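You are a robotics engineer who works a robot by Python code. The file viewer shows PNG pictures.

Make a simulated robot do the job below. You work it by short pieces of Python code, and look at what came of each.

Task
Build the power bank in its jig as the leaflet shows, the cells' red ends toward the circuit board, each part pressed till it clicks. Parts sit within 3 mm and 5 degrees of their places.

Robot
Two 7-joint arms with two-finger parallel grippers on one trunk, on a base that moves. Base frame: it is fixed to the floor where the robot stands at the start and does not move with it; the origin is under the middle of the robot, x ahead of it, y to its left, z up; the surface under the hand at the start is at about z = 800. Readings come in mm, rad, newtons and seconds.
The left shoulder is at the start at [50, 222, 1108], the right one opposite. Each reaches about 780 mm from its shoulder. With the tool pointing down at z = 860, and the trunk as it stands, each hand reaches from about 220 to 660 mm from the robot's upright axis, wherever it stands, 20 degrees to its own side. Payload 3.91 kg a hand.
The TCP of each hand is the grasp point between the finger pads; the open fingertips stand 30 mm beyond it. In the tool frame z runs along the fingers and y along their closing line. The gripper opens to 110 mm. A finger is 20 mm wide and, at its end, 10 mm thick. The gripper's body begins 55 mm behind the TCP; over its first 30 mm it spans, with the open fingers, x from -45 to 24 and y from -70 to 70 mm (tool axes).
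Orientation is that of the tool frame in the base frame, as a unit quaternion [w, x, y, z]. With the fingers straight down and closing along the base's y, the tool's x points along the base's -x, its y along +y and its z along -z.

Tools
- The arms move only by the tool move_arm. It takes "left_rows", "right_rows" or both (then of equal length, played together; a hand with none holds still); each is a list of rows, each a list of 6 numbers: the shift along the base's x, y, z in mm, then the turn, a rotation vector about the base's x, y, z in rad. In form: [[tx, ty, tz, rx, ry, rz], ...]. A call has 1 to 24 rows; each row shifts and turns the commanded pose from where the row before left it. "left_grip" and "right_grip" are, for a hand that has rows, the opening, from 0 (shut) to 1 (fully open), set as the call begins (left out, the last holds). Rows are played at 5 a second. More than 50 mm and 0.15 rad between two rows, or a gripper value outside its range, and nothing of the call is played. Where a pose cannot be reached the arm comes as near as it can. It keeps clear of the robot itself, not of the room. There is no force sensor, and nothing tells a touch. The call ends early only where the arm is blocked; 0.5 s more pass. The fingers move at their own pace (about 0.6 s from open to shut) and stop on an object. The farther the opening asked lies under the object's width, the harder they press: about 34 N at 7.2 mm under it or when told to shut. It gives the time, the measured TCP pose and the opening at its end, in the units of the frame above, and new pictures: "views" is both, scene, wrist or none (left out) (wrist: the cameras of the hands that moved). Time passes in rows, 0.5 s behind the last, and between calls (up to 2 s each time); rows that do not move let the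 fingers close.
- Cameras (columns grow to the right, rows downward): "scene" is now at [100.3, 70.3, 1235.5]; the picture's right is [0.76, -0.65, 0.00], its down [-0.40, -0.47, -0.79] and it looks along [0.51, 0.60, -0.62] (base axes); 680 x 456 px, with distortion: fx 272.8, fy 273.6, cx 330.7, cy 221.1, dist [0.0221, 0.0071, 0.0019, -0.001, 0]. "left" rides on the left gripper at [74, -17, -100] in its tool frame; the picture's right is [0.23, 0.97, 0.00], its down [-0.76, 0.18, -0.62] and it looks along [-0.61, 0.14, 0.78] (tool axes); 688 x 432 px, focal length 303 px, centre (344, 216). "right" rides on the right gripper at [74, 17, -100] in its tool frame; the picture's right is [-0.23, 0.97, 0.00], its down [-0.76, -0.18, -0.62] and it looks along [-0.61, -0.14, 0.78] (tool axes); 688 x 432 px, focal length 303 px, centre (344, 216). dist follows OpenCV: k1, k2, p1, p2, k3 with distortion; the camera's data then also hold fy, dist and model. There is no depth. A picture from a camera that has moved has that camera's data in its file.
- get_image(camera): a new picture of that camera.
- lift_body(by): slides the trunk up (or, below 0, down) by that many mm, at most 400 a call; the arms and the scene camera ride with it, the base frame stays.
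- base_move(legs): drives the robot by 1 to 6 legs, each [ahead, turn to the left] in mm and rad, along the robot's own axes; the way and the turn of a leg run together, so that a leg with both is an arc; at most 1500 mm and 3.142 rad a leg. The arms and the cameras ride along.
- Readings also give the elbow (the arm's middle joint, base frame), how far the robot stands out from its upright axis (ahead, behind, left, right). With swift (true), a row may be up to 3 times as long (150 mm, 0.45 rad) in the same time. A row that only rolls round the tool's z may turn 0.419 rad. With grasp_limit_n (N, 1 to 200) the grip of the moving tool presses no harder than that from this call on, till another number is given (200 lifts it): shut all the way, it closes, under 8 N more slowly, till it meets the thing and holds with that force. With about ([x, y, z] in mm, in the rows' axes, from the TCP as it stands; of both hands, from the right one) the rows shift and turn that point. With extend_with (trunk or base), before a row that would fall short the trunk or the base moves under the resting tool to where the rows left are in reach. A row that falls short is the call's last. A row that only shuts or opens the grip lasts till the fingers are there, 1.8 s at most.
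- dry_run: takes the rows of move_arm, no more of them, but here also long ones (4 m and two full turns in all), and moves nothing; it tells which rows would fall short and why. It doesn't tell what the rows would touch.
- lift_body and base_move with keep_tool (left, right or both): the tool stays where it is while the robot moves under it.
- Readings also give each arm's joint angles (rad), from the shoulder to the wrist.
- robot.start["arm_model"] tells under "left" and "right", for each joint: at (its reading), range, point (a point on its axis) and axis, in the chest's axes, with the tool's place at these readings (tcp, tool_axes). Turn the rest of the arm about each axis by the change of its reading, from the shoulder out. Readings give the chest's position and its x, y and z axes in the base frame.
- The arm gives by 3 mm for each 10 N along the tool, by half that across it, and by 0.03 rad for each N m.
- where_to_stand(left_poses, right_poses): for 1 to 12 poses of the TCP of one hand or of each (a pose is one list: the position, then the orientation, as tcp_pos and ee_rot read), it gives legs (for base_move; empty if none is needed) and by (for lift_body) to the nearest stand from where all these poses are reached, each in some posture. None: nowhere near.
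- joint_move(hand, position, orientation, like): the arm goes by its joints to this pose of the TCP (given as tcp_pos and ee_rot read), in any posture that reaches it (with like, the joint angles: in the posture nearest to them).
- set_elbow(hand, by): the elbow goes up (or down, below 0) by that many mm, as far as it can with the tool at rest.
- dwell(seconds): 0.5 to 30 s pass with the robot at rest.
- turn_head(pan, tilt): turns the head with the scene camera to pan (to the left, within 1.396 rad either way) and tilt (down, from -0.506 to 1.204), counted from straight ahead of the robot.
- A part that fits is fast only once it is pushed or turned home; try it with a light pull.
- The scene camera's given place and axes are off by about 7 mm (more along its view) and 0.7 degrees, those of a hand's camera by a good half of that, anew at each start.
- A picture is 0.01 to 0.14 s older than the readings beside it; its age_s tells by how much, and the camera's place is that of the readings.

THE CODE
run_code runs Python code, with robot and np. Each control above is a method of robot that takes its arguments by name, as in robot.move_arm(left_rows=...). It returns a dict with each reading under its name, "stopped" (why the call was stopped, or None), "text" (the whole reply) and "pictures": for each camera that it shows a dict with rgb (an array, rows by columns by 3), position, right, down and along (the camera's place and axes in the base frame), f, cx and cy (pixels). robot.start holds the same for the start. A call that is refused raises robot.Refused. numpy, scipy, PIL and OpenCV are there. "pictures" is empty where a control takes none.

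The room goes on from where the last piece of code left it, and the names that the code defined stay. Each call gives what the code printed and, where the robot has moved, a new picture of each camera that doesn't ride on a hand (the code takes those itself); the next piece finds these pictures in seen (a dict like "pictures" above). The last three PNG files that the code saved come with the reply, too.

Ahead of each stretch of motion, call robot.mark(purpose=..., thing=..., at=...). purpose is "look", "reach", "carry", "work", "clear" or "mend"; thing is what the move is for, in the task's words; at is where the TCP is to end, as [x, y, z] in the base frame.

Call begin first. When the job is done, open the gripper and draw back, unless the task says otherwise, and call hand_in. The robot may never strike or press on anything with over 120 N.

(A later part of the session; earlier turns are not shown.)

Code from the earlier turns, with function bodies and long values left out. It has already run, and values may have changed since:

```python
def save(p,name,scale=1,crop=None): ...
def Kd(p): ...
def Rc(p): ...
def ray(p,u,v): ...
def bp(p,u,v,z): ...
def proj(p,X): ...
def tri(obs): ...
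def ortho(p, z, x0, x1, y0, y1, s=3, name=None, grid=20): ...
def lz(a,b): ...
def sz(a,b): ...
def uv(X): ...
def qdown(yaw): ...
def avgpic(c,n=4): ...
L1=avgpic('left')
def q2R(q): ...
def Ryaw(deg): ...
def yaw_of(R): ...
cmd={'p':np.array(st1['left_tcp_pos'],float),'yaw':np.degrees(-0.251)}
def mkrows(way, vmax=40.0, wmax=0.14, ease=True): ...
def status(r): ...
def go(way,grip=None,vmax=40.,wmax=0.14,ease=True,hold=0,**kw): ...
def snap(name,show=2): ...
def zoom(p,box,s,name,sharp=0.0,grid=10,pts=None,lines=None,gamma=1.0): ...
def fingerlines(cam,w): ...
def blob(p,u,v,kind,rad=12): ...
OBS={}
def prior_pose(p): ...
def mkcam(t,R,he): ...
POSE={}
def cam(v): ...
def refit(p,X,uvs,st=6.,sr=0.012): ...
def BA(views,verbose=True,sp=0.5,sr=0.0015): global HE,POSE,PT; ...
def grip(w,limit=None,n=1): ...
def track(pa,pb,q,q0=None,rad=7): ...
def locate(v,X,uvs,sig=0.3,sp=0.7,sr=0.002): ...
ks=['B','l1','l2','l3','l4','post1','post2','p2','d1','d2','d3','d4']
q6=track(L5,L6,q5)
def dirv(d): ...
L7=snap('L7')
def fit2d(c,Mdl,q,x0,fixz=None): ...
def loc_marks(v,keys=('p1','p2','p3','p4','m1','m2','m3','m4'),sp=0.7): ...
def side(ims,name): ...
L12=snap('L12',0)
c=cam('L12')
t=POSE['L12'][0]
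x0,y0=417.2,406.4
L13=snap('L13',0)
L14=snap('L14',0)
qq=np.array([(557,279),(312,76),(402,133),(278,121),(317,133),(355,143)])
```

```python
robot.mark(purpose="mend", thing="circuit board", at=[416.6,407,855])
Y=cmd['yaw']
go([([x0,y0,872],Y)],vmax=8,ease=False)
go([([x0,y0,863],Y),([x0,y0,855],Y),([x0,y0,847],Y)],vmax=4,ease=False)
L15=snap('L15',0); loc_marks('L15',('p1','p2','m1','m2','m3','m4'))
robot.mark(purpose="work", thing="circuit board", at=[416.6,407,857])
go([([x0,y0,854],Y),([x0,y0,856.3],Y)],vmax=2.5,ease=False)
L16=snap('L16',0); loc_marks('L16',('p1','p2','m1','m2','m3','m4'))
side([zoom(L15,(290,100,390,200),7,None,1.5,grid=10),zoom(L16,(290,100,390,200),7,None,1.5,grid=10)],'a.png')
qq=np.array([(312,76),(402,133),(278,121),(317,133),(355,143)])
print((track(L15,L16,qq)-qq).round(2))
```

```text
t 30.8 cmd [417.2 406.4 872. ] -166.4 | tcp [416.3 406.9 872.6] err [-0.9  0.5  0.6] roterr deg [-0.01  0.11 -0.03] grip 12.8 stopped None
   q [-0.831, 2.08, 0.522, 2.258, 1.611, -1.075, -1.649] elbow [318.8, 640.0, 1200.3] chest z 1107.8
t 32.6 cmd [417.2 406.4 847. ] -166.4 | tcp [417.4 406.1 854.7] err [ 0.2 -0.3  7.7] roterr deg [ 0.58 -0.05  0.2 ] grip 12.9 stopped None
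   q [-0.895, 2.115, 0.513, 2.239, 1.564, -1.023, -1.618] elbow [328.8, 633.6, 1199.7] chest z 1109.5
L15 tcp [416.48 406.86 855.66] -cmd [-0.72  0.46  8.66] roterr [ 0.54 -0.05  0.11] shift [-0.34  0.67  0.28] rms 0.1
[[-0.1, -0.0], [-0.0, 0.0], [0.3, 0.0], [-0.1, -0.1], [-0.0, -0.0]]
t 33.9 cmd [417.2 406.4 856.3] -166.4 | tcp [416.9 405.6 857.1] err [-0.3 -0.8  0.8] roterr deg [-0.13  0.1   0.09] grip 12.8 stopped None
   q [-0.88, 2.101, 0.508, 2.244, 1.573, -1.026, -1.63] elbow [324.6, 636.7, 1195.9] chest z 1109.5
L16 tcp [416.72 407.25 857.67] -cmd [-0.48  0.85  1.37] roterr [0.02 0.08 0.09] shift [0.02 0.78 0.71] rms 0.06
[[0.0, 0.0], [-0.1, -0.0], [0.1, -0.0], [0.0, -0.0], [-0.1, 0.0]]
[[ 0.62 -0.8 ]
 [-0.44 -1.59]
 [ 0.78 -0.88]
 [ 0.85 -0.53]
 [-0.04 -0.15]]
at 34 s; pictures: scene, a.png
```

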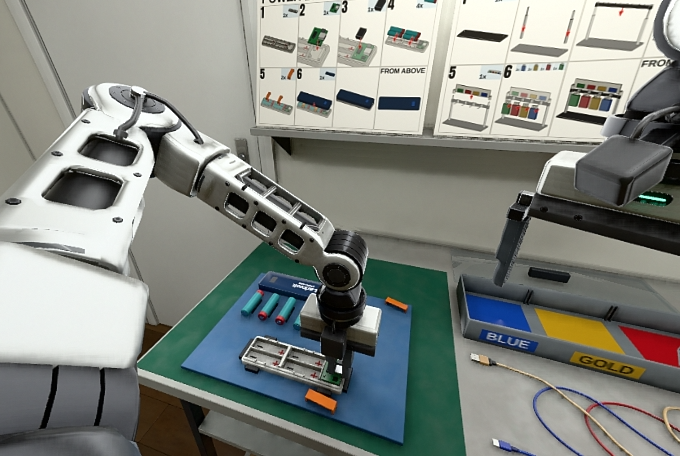

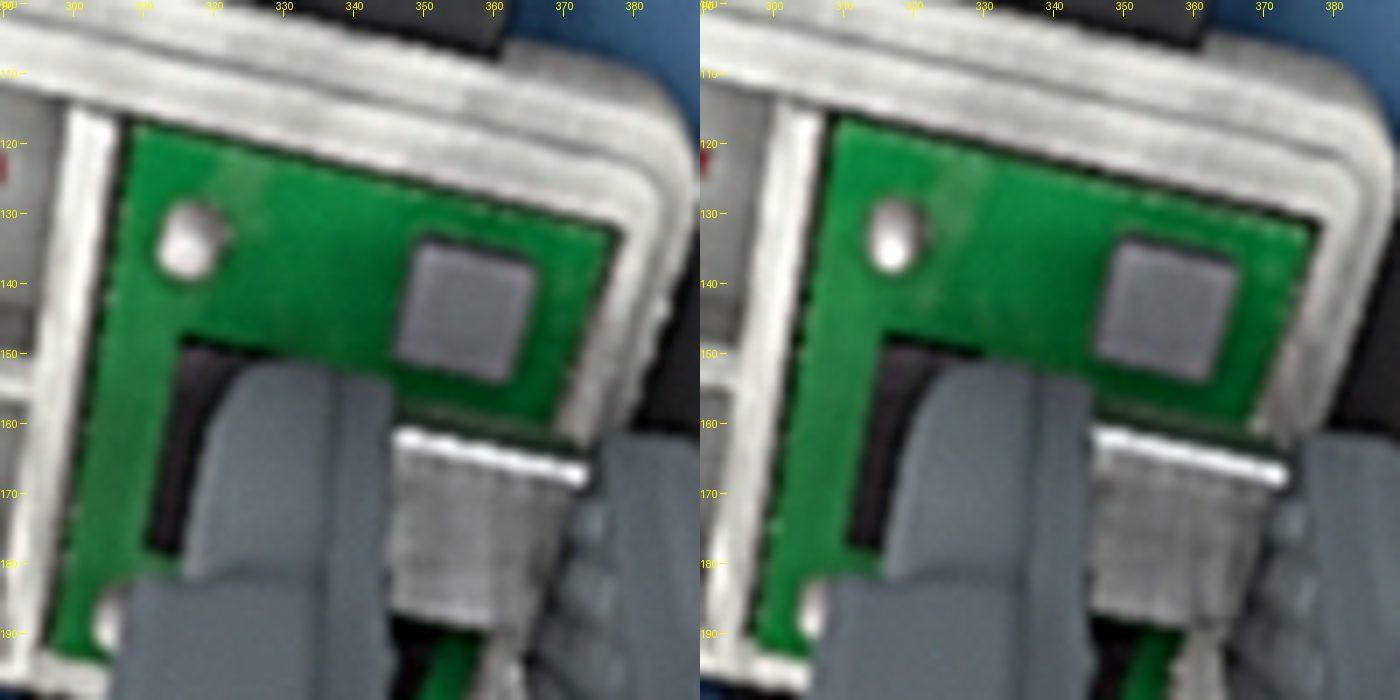

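```python
c5=cam('L5'); X5=np.array([bp(c5,*OBS['L5'][k],PT[k][2]) for k in ks]); locate('L6',X5,q6,0.1); print(POSE['L5'][0])
c3=cam('L3');c1=cam('L1');c7=cam('L7');c15=cam('L15')
print('end stop foot',tri([(c5,467.5,119.2),(c3,424.8,78.4)]))
print('side stop foot',tri([(c5,513.7,145.8),(c3,440,126)]))
side([zoom(L1,(165,20,205,60),12,None,1.0,grid=5),zoom(L7,(465,230,505,270),12,None,1.0,grid=5),zoom(L15,(465,240,505,280),12,None,1.0,grid=5)],'a.png')
zoom(L15,(280,60,420,220),8,'b.png',1.5,grid=5,gamma=1.3)
S5=avgpic('scene'); zoom(S5,(300,345,365,410),16,'c.png',0,grid=5)
```

```text
L6 tcp [472.13 347.95 842.68] -cmd [-0.41  0.15  1.68] roterr [-0.3  -0.02 -0.18] shift [ 0.17  0.64 -0.59] rms 0.2
[472.18122644 348.68054076 843.06198532]
end stop foot (array([440.88960581, 394.38070301, 807.54346268]), [array([ 0.34, -0.03]), array([-0.24, -0.14])])
side stop foot (array([450.21918971, 419.86494248, 807.87020391]), [array([ 0.09, -0.01]), array([-0.06, -0.03])])
at 34 s; pictures: a.png, b.png, c.png
```

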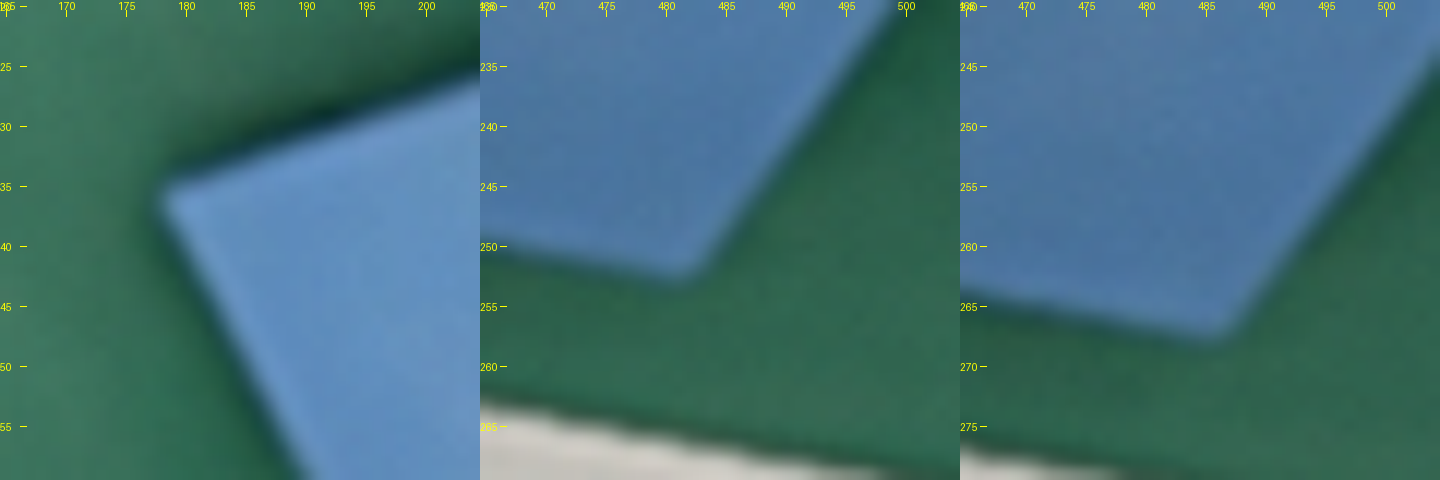

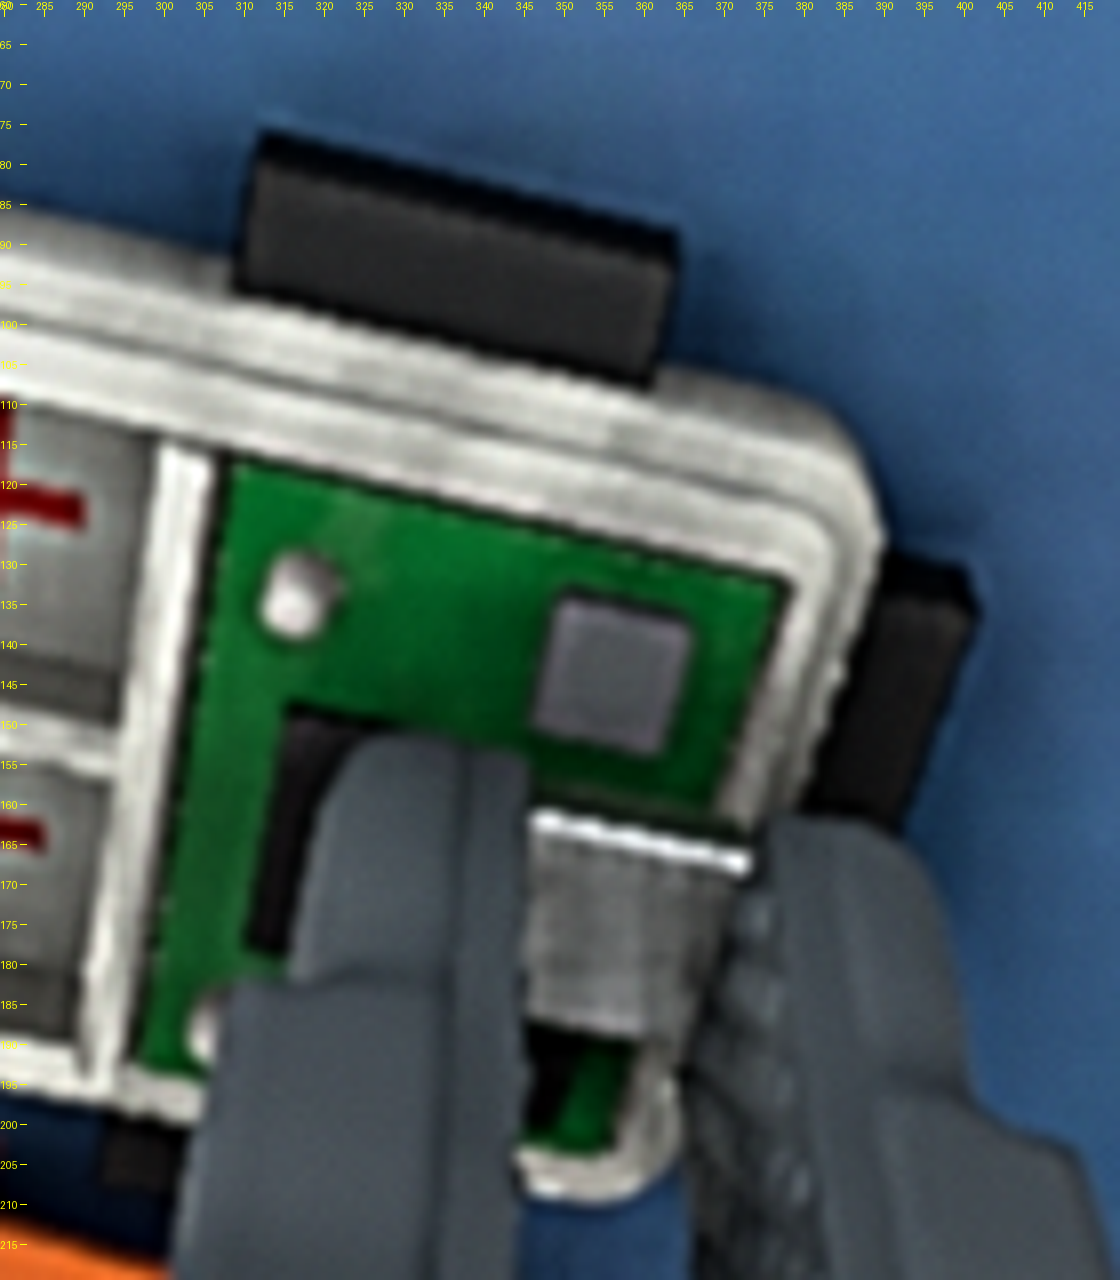

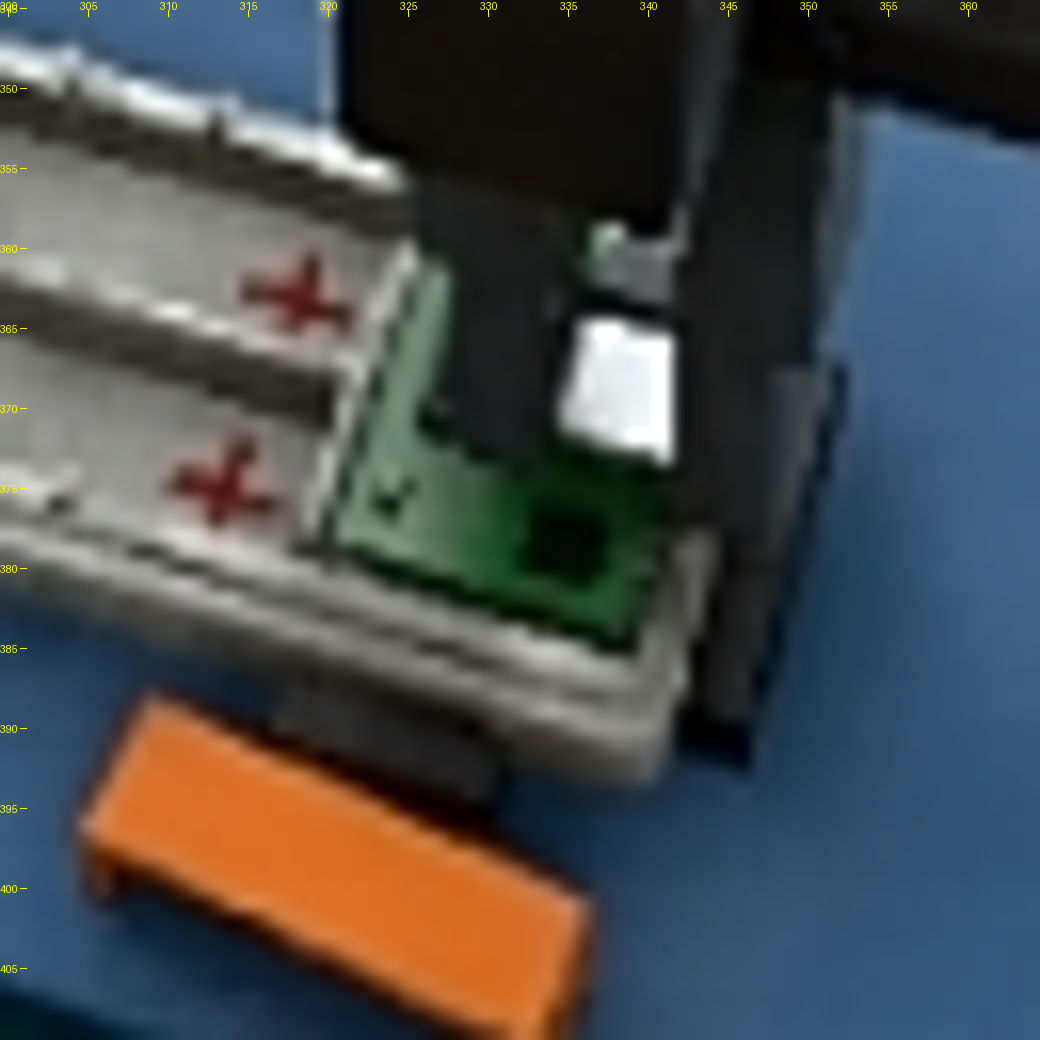

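```python
robot.mark(purpose="mend", thing="circuit board", at=[416.6,407,855])
go([([x0,y0,870],Y)],vmax=5,ease=False,grip=0,grasp_limit_n=1.5)
L17=snap('L17',0); loc_marks('L17',('p1','p2','m1','m2','m3','m4'))
c=cam('L17');t=POSE['L17'][0]
zoom(L17,(280,95,400,215),8,'a.png',1.5,grid=5,pts=[(317.9,131.9),(309.75,116.1),(296.5,193.75),(354.75,204.25),(376.4,131.75)])
print(track(L12,L17,[(317.9,131.9),(355,143)])-np.array([(317.9,131.9),(355,143)]))
```

```text
t 34.9 cmd [417.2 406.4 870. ] -166.4 | tcp [417.5 405.8 870.9] err [ 0.3 -0.6  0.9] roterr deg [-0.13  0.1   0.09] grip 13.4 stopped None
   q [-0.833, 2.087, 0.515, 2.255, 1.611, -1.063, -1.649] elbow [319.4, 638.7, 1202.1] chest z 1109.6
L17 tcp [416.42 407.45 871.89] -cmd [-0.78  1.05  1.89] roterr [-0.06  0.08  0.12] shift [-0.8   0.69  0.28] rms 0.09
[[-0.1, 0.1], [-0.1, -0.0], [0.2, -0.0], [0.1, -0.1], [0.0, 0.1], [-0.1, 0.0]]
[[-0.30072632 -0.2127594 ]
 [ 0.25466919  0.01937866]]
at 35 s; pictures: scene, a.png
```

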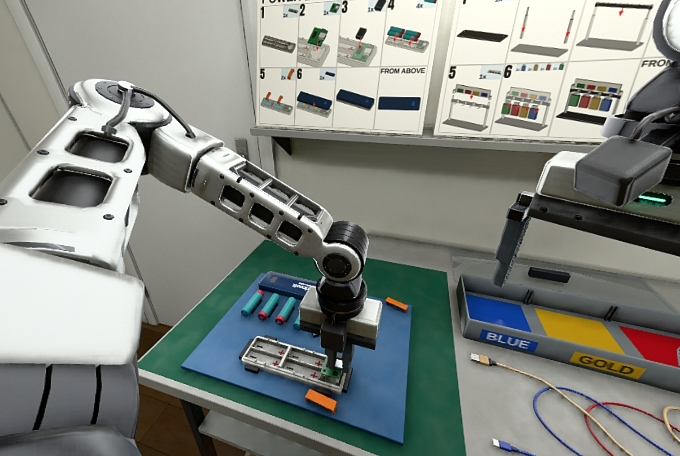

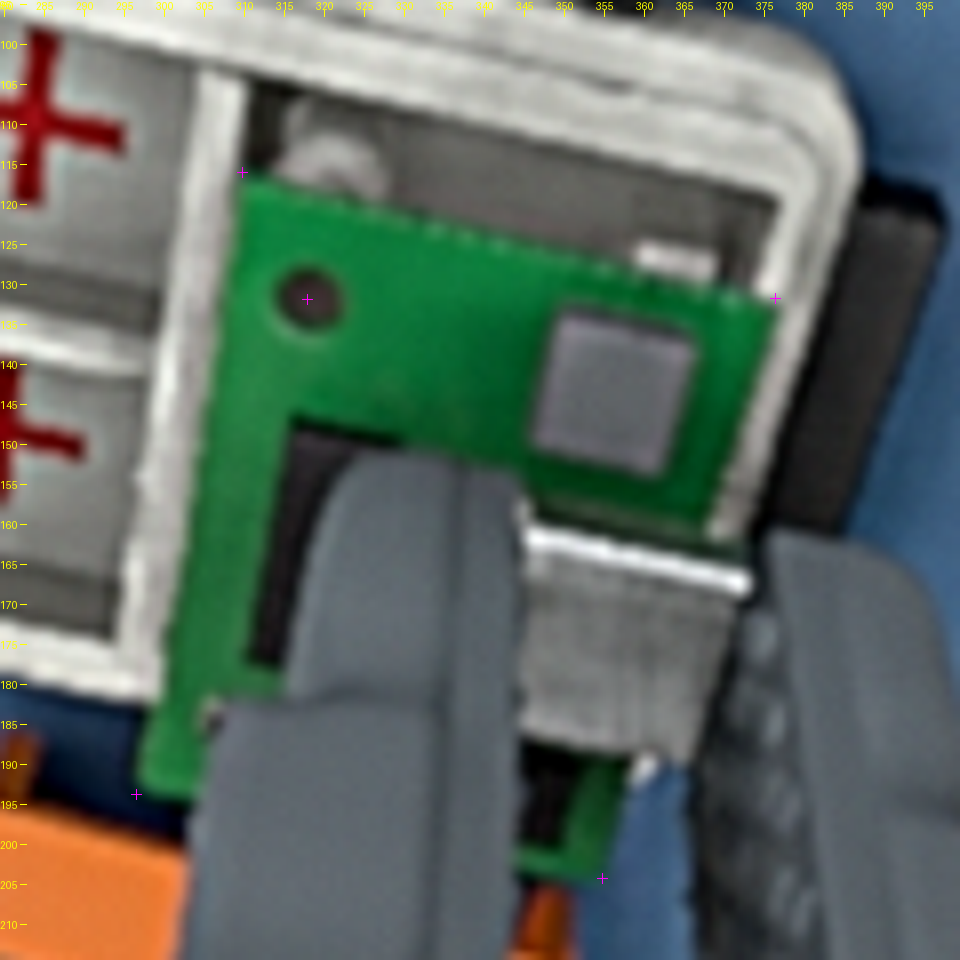

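```python
go([([x0,y0-0.1,863],Y),([x0,y0-0.1,855],Y),([x0,y0-0.1,846.5],Y)],vmax=4,ease=False)
L18=snap('L18',0); loc_marks('L18',('p1','p2','m1','m2','m3','m4'))
robot.mark(purpose="work", thing="circuit board", at=[416.6,407,858])
go([([x0,y0-0.1,853],Y),([x0,y0-0.1,856.6],Y)],vmax=3,ease=False)
L19=snap('L19',0); loc_marks('L19',('p1','p2','m1','m2','m3','m4'))
side([zoom(L18,(290,100,390,210),7,None,1.5,grid=10),zoom(L19,(290,100,390,210),7,None,1.5,grid=10)],'a.png')
qq=np.array([(312,76),(402,133),(278,121),(317,133),(355,143)])
print((track(L18,L19,qq)-qq).round(2))
```

```text
t 36.5 cmd [417.2 406.3 846.5] -166.4 | tcp [415.9 407.  855.1] err [-1.3  0.7  8.6] roterr deg [ 0.58 -0.05  0.09] grip 13.2 stopped None
   q [-0.892, 2.122, 0.506, 2.238, 1.566, -1.018, -1.616] elbow [329.1, 630.0, 1197.7] chest z 1109.4
L18 tcp [416.5  406.79 855.54] -cmd [-0.7   0.49  9.04] roterr [ 0.59 -0.09  0.11] shift [ 0.27  0.03 -0.09] rms 0.11
[[-0.1, -0.1], [0.0, 0.1], [0.3, 0.0], [-0.1, -0.1], [-0.1, 0.0]]
t 37.6 cmd [417.2 406.3 856.6] -166.4 | tcp [417.4 406.8 856.6] err [0.2 0.5 0. ] roterr deg [-0.01  0.11  0.09] grip 13.4 stopped None
   q [-0.876, 2.108, 0.503, 2.243, 1.574, -1.019, -1.628] elbow [327.3, 637.7, 1194.8] chest z 1108.2
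L19 tcp [416.77 407.28 857.09] -cmd [-0.43  0.98  0.49] roterr [0.08 0.12 0.16] shift [-0.08  0.53  0.63] rms 0.1
[[-0.1, -0.0], [0.0, 0.0], [0.3, 0.0], [-0.1, -0.0], [-0.1, 0.0]]
[[ 0.9  -0.49]
 [-0.27 -1.28]
 [ 0.85 -0.71]
 [ 0.75 -0.34]
 [ 0.04 -0.29]]
at 38 s; pictures: scene, a.png
```

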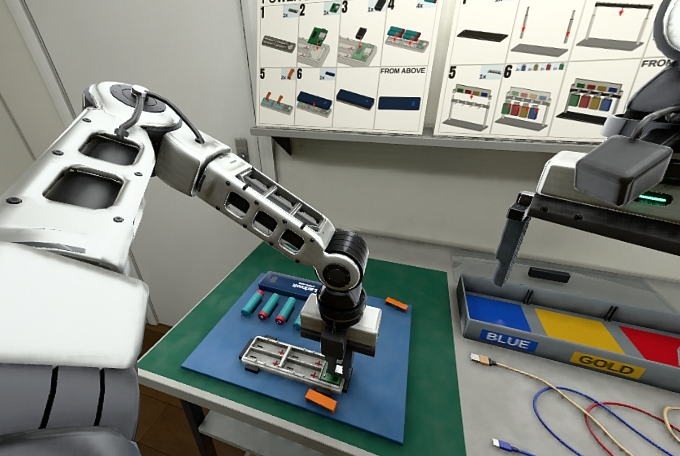

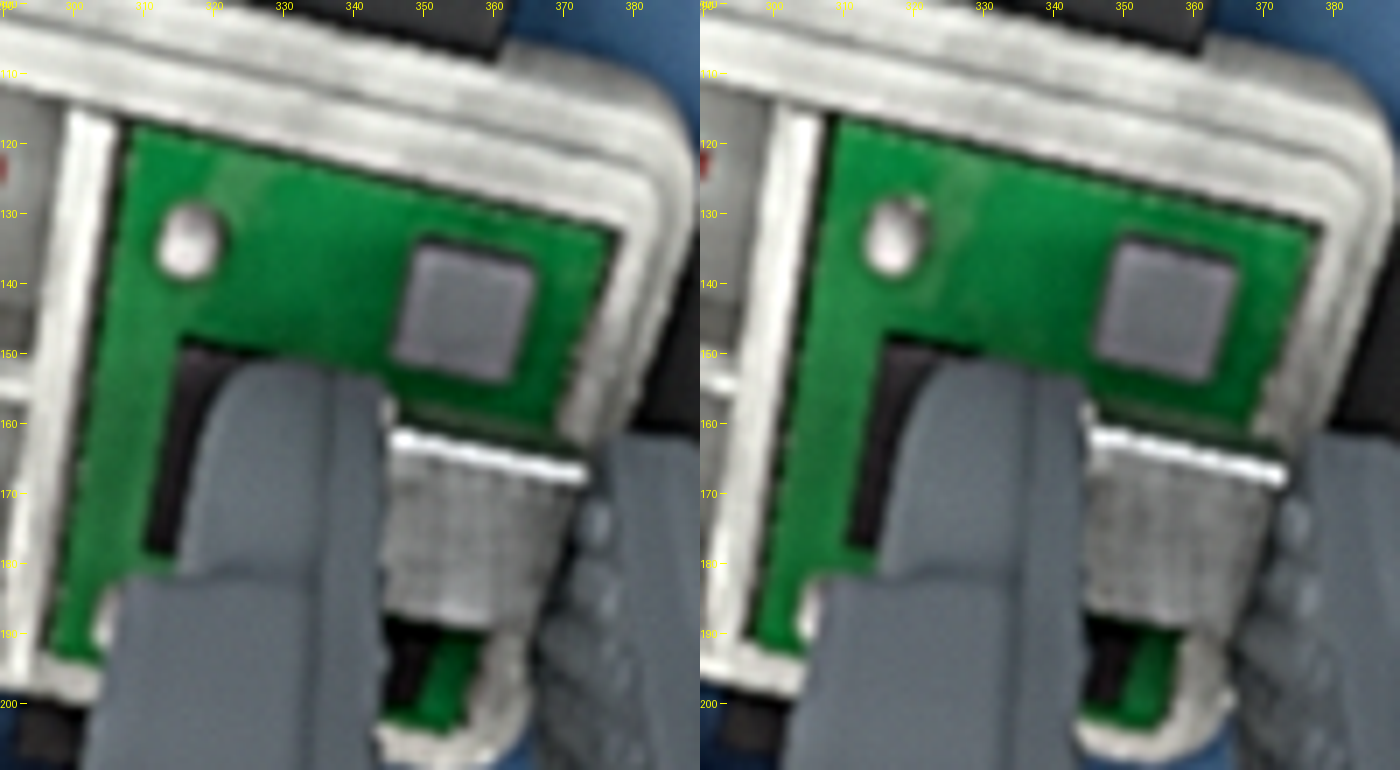

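```python
go([([x0,y0-0.1,859.2],Y)],vmax=1.4,ease=False)
L20=snap('L20',0); loc_marks('L20',('p1','p2','m1','m2','m3','m4'))
side([zoom(L18,(290,100,390,210),7,None,1.5,grid=10),zoom(L20,(290,100,390,210),7,None,1.5,grid=10)],'a.png')
print((track(L18,L20,qq)-qq).round(2))
```

```text
t 38.3 cmd [417.2 406.3 859.2] -166.4 | tcp [417.  406.5 859.9] err [-0.2  0.2  0.7] roterr deg [-0.01  0.11 -0.03] grip 13.4 stopped None
   q [-0.866, 2.103, 0.503, 2.246, 1.583, -1.028, -1.635] elbow [325.0, 634.7, 1195.2] chest z 1108.4
L20 tcp [416.5  407.38 860.4 ] -cmd [-0.7   1.08  1.2 ] roterr [0.05 0.04 0.09] shift [-0.04  0.4   0.09] rms 0.09
[[-0.1, 0.0], [-0.0, 0.1], [0.1, -0.1], [0.0, -0.1], [0.2, 0.1], [-0.2, -0.0]]
[[ 1.15 -2.94]
 [-0.83 -4.15]
 [ 2.06 -3.4 ]
 [ 0.82 -2.69]
 [ 0.37 -0.33]]
at 38 s; pictures: scene, a.png
```

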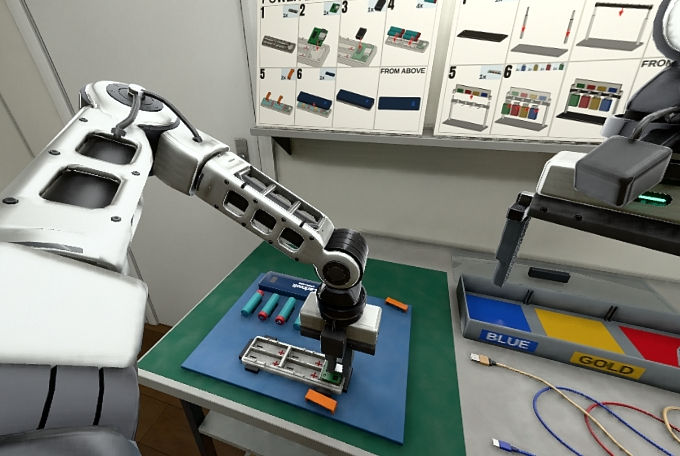

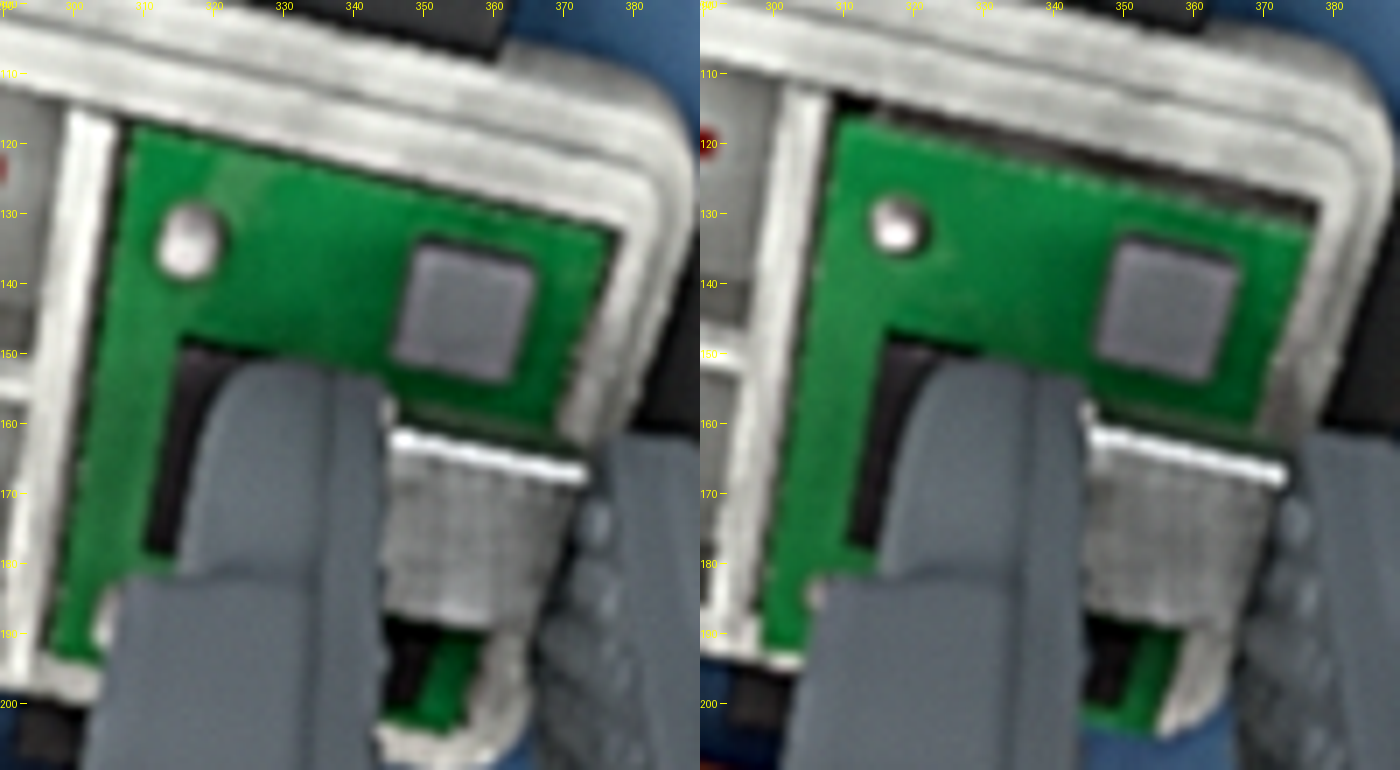

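```python
robot.mark(purpose="mend", thing="circuit board", at=[416.6,407,855])
go([([x0,y0,900],Y)],vmax=20,ease=False,grip=0,grasp_limit_n=6)
go([([x0,y0-0.2,866],Y)],vmax=15)
L21=snap('L21',0); loc_marks('L21',('p1','p2','m1','m2','m3','m4'))
c=cam('L21');t=POSE['L21'][0]
print('hole',bp(c,317.9,131.9,t[2]-33.5),'pin',PT['pin2'])
zoom(L21,(280,95,400,215),8,'a.png',1.5,grid=5,pts=[(317.9,131.9),(309.75,116.1),(296.5,193.75),(354.75,204.25),(376.4,131.75)])
```

```text
t 39.3 cmd [417.2 406.4 900. ] -166.4 | tcp [417.3 406.6 900.2] err [0.1 0.2 0.2] roterr deg [-0.01  0.11 -0.03] grip 13.4 stopped None
   q [-0.737, 2.058, 0.539, 2.269, 1.695, -1.152, -1.688] elbow [305.1, 648.8, 1203.9] chest z 1106.1
t 40.3 cmd [417.2 406.2 866. ] -166.4 | tcp [416.6 405.8 866.4] err [-0.6 -0.4  0.4] roterr deg [ 0.1   0.13 -0.03] grip 13.4 stopped None
   q [-0.84, 2.093, 0.51, 2.257, 1.602, -1.052, -1.642] elbow [322.8, 637.5, 1194.3] chest z 1106.2
L21 tcp [415.71 406.83 866.94] -cmd [-1.49  0.63  0.94] roterr [0.07 0.09 0.04] shift [-0.19  0.62  0.16] rms 0.08
[[-0.2, 0.1], [-0.0, -0.1], [0.2, -0.0], [0.1, -0.0], [-0.0, -0.0], [-0.1, 0.1]]
hole [426.10454097 431.21836981 833.43935468] pin [426.2941442  431.79783089 825.8314413 ]
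at 40 s; pictures: scene, a.png
```

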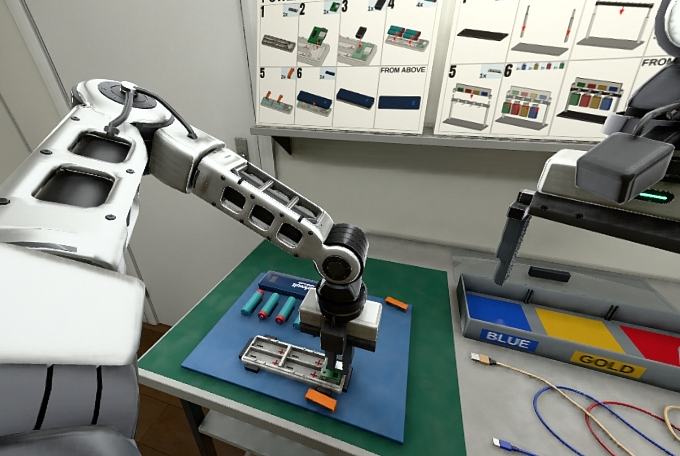

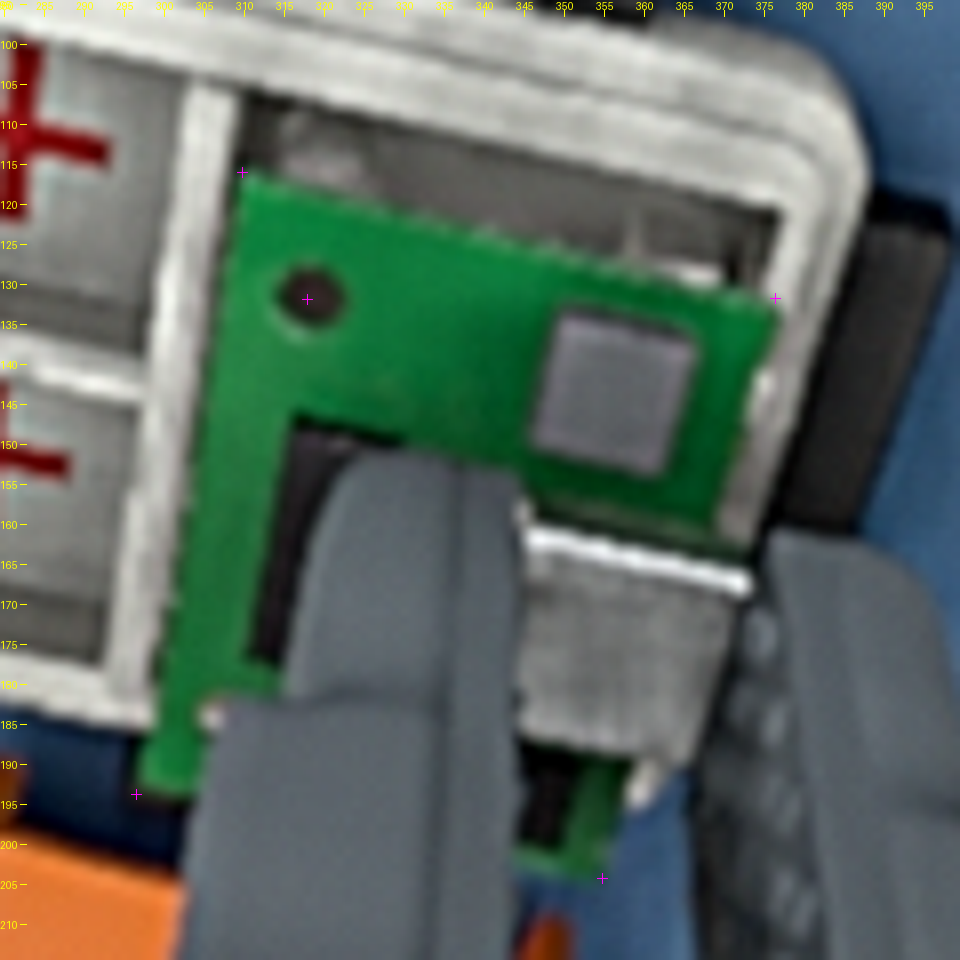

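```python
x0,y0=417.35,406.75
go([([x0,y0,863],Y),([x0,y0,855.8],Y)],vmax=4,ease=False)
grip(21,20)
L22=snap('L22',0); loc_marks('L22',('p1','p2','m1','m2','m3','m4'))
robot.mark(purpose="work", thing="circuit board", at=[416.6,407,855])
go([([x0,y0,841],Y)],vmax=4,ease=False,hold=2)
L23=snap('L23',0); loc_marks('L23',('p1','p2','m1','m2','m3','m4'))
side([zoom(L22,(290,100,390,210),7,None,1.5,grid=10),zoom(L23,(290,100,390,210),7,None,1.5,grid=10)],'a.png')
print((track(L22,L23,qq)-qq).round(2))
```

```text
t 41.3 cmd [417.4 406.8 855.8] -166.4 | tcp [416.6 407.5 856.4] err [-0.8  0.8  0.6] roterr deg [ 0.1   0.13 -0.03] grip 13.4 stopped None
   q [-0.871, 2.103, 0.503, 2.244, 1.576, -1.025, -1.632] elbow [325.6, 636.2, 1199.0] chest z 1106.2
t 41.8 cmd [417.4 406.8 855.8] -166.4 | tcp [416.7 407.5 856.4] err [-0.7  0.8  0.6] roterr deg [ 0.1   0.13 -0.03] grip 21.2 stopped None
   q [-0.871, 2.105, 0.503, 2.244, 1.576, -1.025, -1.632] elbow [325.6, 636.2, 1199.0] chest z 1106.2
L22 tcp [416.71 407.56 856.85] -cmd [-0.64  0.81  1.05] roterr [0.08 0.09 0.07] shift [-0.38  0.93  0.51] rms 0.05
[[-0.1, -0.1], [0.1, 0.0], [0.0, 0.0], [-0.0, -0.0], [-0.0, 0.1]]
t 43.1 cmd [417.4 406.8 841. ] -166.4 | tcp [418.2 404.8 853.7] err [ 0.8 -1.9 12.7] roterr deg [ 1.05 -0.11 -0.03] grip 21.6 stopped None
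   q [-0.89, 2.128, 0.504, 2.238, 1.564, -1.019, -1.613] elbow [330.1, 630.0, 1199.3] chest z 1107.5
L23 tcp [416.49 406.71 854.23] -cmd [-0.86 -0.04 13.23] roterr [ 1.07 -0.11  0.04] shift [-0.81  1.26  0.24] rms 0.06
[[-0.1, 0.0], [-0.0, -0.0], [-0.0, -0.0], [0.1, 0.0], [-0.0, 0.0]]
[[-0.54  1.56]
 [ 0.    2.34]
 [-0.97  1.28]
 [-1.17  1.39]
 [-0.93  1.43]]
at 43 s; pictures: scene, a.png
```

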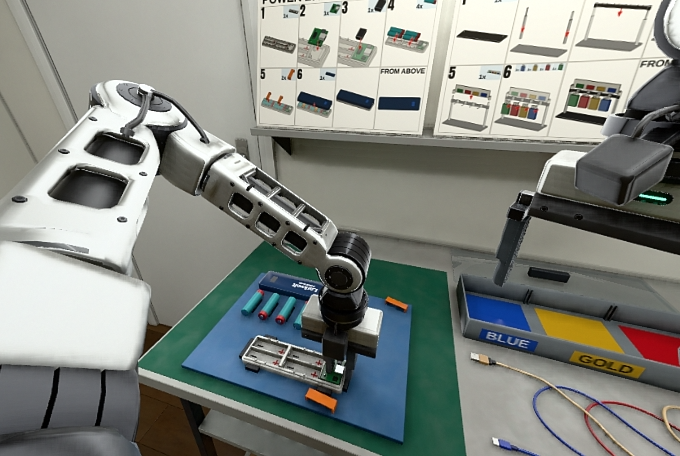

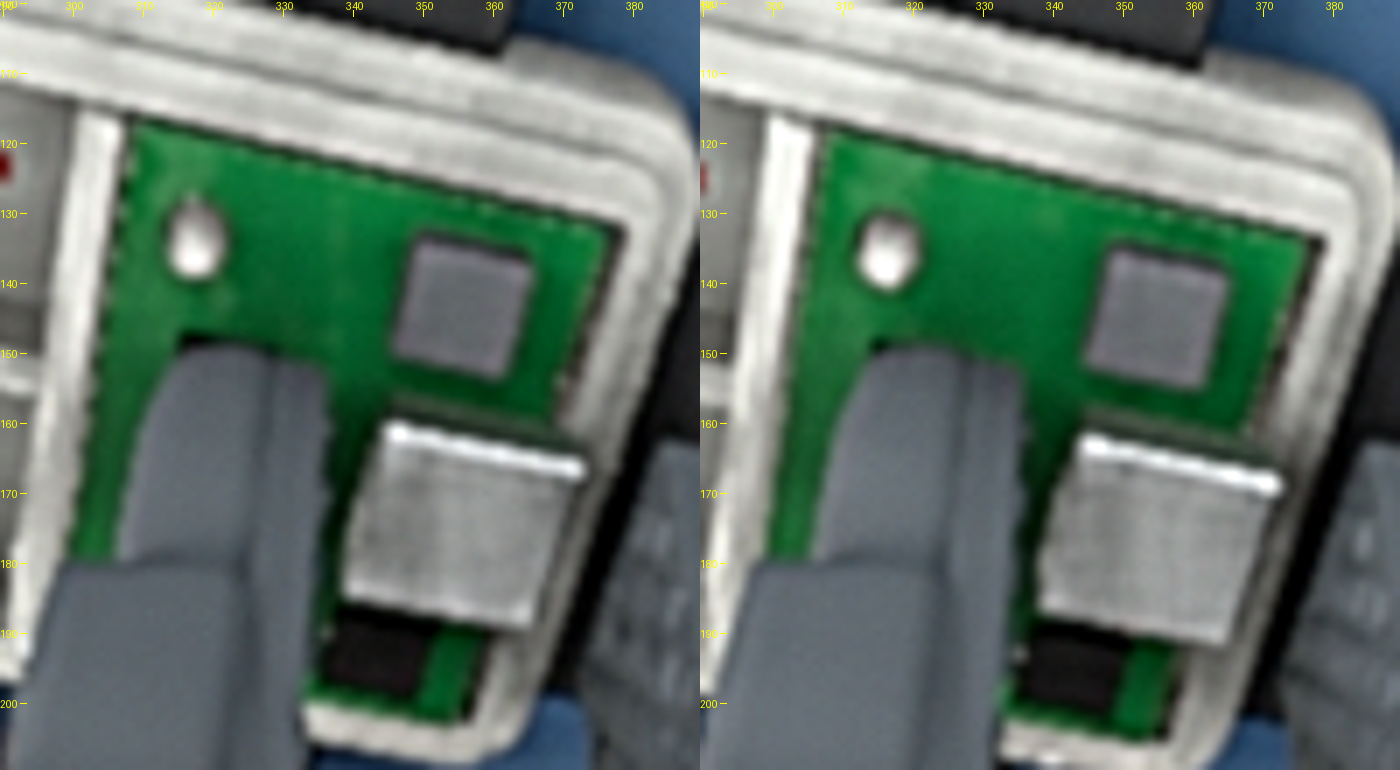

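```python
go([([x0,y0,855.2],Y)],vmax=7,ease=False)
grip(0,1.0)
L24=snap('L24',0); loc_marks('L24',('p1','p2','m1','m2','m3','m4'))
go([([x0,y0,857.6],Y)],vmax=0.8,ease=False)
L25=snap('L25',0); loc_marks('L25',('p1','p2','m1','m2','m3','m4'))
side([zoom(L24,(290,100,390,210),7,None,1.5,grid=10),zoom(L25,(290,100,390,210),7,None,1.5,grid=10)],'a.png')
print((track(L24,L25,qq)-qq).round(2))
```

```text
t 44.0 cmd [417.4 406.8 855.2] -166.4 | tcp [418.4 407.  854.8] err [ 1.   0.2 -0.4] roterr deg [0.21 0.14 0.09] grip 21.5 stopped None
   q [-0.871, 2.112, 0.501, 2.243, 1.58, -1.025, -1.63] elbow [327.2, 636.6, 1195.7] chest z 1105.5
t 49.1 cmd [417.4 406.8 855.2] -166.4 | tcp [418.  407.5 854.7] err [ 0.6  0.8 -0.5] roterr deg [0.11 0.01 0.09] grip 15.5 stopped None
   q [-0.869, 2.107, 0.497, 2.246, 1.574, -1.021, -1.628] elbow [325.3, 635.5, 1198.6] chest z 1105.9
L24 tcp [416.47 408.1  856.27] -cmd [-0.88  1.35  1.07] roterr [0.14 0.03 0.09] shift [-0.46  0.24  1.04] rms 0.04
[[-0.1, 0.0], [0.1, 0.0], [0.0, -0.0], [0.0, -0.0], [-0.0, 0.0]]
t 52.3 cmd [417.4 406.8 857.6] -166.4 | tcp [416.9 407.3 857.3] err [-0.5  0.6 -0.3] roterr deg [-0.01  0.11  0.09] grip 13.3 stopped None
   q [-0.862, 2.103, 0.497, 2.248, 1.578, -1.025, -1.632] elbow [326.2, 635.9, 1197.6] chest z 1105.9
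L25 tcp [416.6  407.74 858.44] -cmd [-0.75  0.99  0.84] roterr [-0.09  0.05  0.12] shift [-0.04  0.25  0.28] rms 0.09
[[0.1, 0.1], [-0.1, 0.0], [0.2, -0.1], [-0.1, -0.0], [-0.0, 0.0]]
[[-0.1  -1.77]
 [-1.   -1.96]
 [-0.27 -1.85]
 [-0.32 -1.75]
 [-2.73 -0.92]]
at 52 s; pictures: scene, a.png
```

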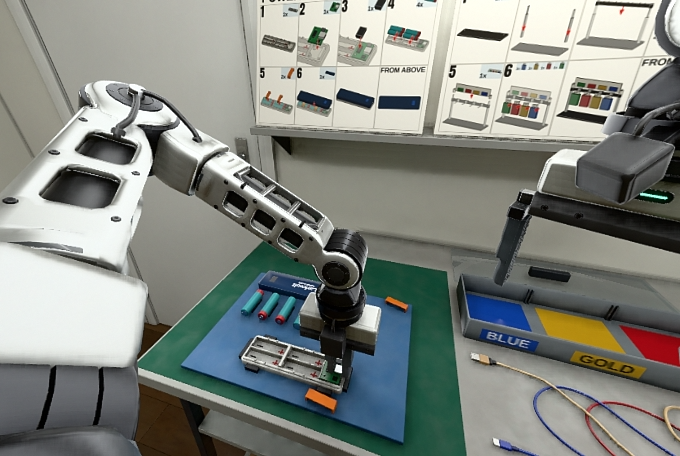

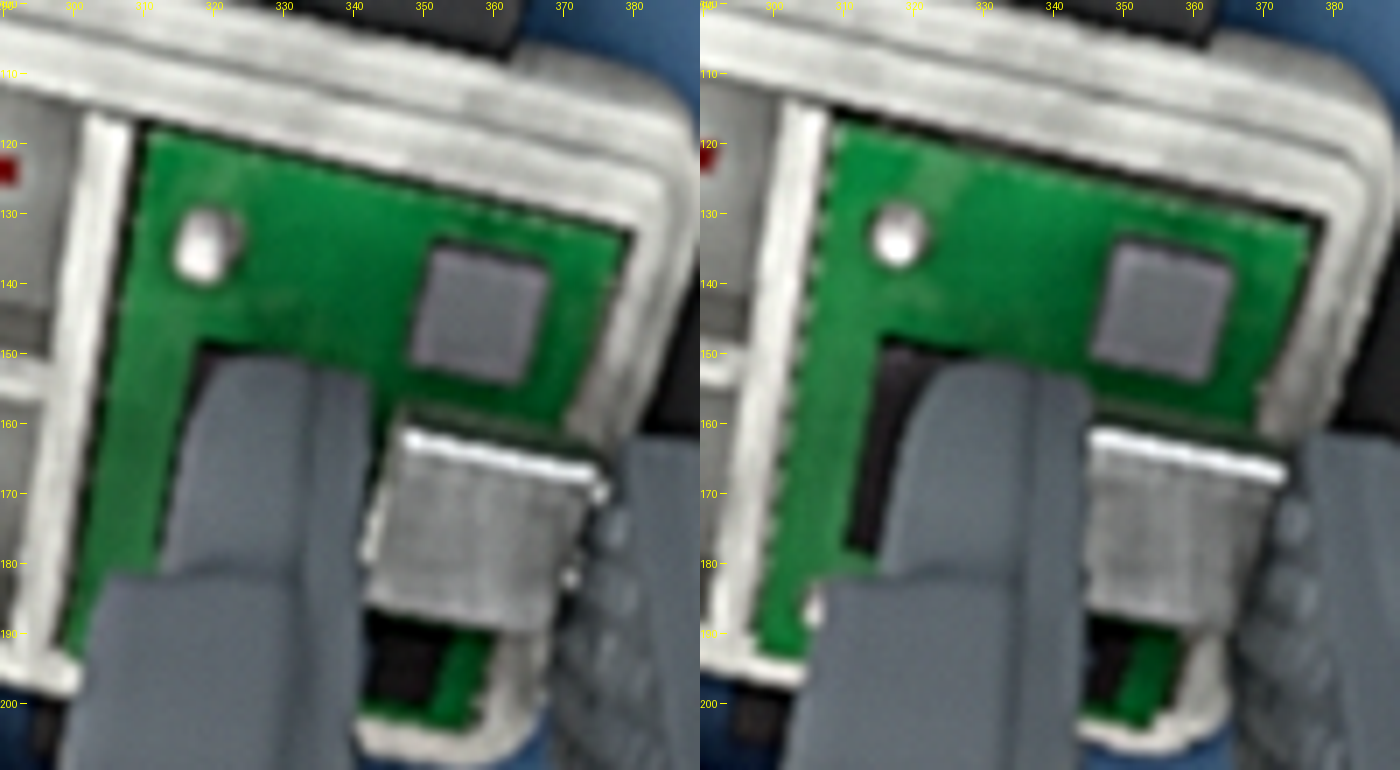

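```python
robot.mark(purpose="mend", thing="circuit board", at=[416.6,407,856])
x0,y0=417.3,406.3
go([([x0,y0,880],Y)],vmax=12,ease=False,grip=0,grasp_limit_n=2)
go([([x0,y0,863],Y),([x0,y0,856],Y),([x0,y0,852.7],Y)],vmax=4,ease=True)
L26=snap('L26',0); loc_marks('L26',('p1','p2','m1','m2','m3','m4'))
robot.mark(purpose="work", thing="circuit board", at=[416.6,407,858])
go([([x0,y0,857.6],Y)],vmax=1.7,ease=False)
L27=snap('L27',0); loc_marks('L27',('p1','p2','m1','m2','m3','m4'))
side([zoom(L26,(290,100,390,210),7,None,1.5,grid=10),zoom(L27,(290,100,390,210),7,None,1.5,grid=10)],'a.png')
print((track(L26,L27,qq)-qq).round(2))
```

```text
t 53.2 cmd [417.3 406.3 880. ] -166.4 | tcp [417.3 406.2 880.5] err [ 0.  -0.1  0.5] roterr deg [-0.01  0.11  0.09] grip 13.4 stopped None
   q [-0.789, 2.086, 0.508, 2.262, 1.641, -1.082, -1.662] elbow [315.9, 642.7, 1203.8] chest z 1105.9
t 54.8 cmd [417.3 406.3 852.7] -166.4 | tcp [417.  406.9 856.4] err [-0.3  0.6  3.7] roterr deg [0.23 0.03 0.09] grip 12.9 stopped None
   q [-0.869, 2.117, 0.492, 2.244, 1.576, -1.014, -1.625] elbow [328.5, 635.7, 1196.2] chest z 1104.8
L26 tcp [416.57 406.95 856.35] -cmd [-0.73  0.65  3.65] roterr [0.24 0.04 0.13] shift [ 0.35  0.09 -0.18] rms 0.1
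[[-0.1, -0.0], [0.0, -0.0], [0.3, 0.0], [-0.0, -0.0], [-0.1, 0.1]]
t 55.7 cmd [417.3 406.3 857.6] -166.4 | tcp [417.1 407.5 857.7] err [-0.2  1.2  0.1] roterr deg [-0.01  0.11  0.09] grip 13.2 stopped None
   q [-0.857, 2.11, 0.492, 2.248, 1.583, -1.019, -1.634] elbow [322.8, 634.5, 1196.3] chest z 1104.6
L27 tcp [416.69 407.27 858.74] -cmd [-0.61  0.97  1.14] roterr [ 0.   -0.01  0.11] shift [-0.17  0.35  0.42] rms 0.06
[[-0.1, 0.0], [-0.0, -0.0], [0.1, -0.0], [0.0, -0.1], [-0.0, 0.1]]
[[ 0.2  -0.81]
 [-0.81 -1.48]
 [ 0.97 -1.25]
 [ 0.46 -0.94]
 [-0.08  0.01]]
at 56 s; pictures: scene, a.png
```

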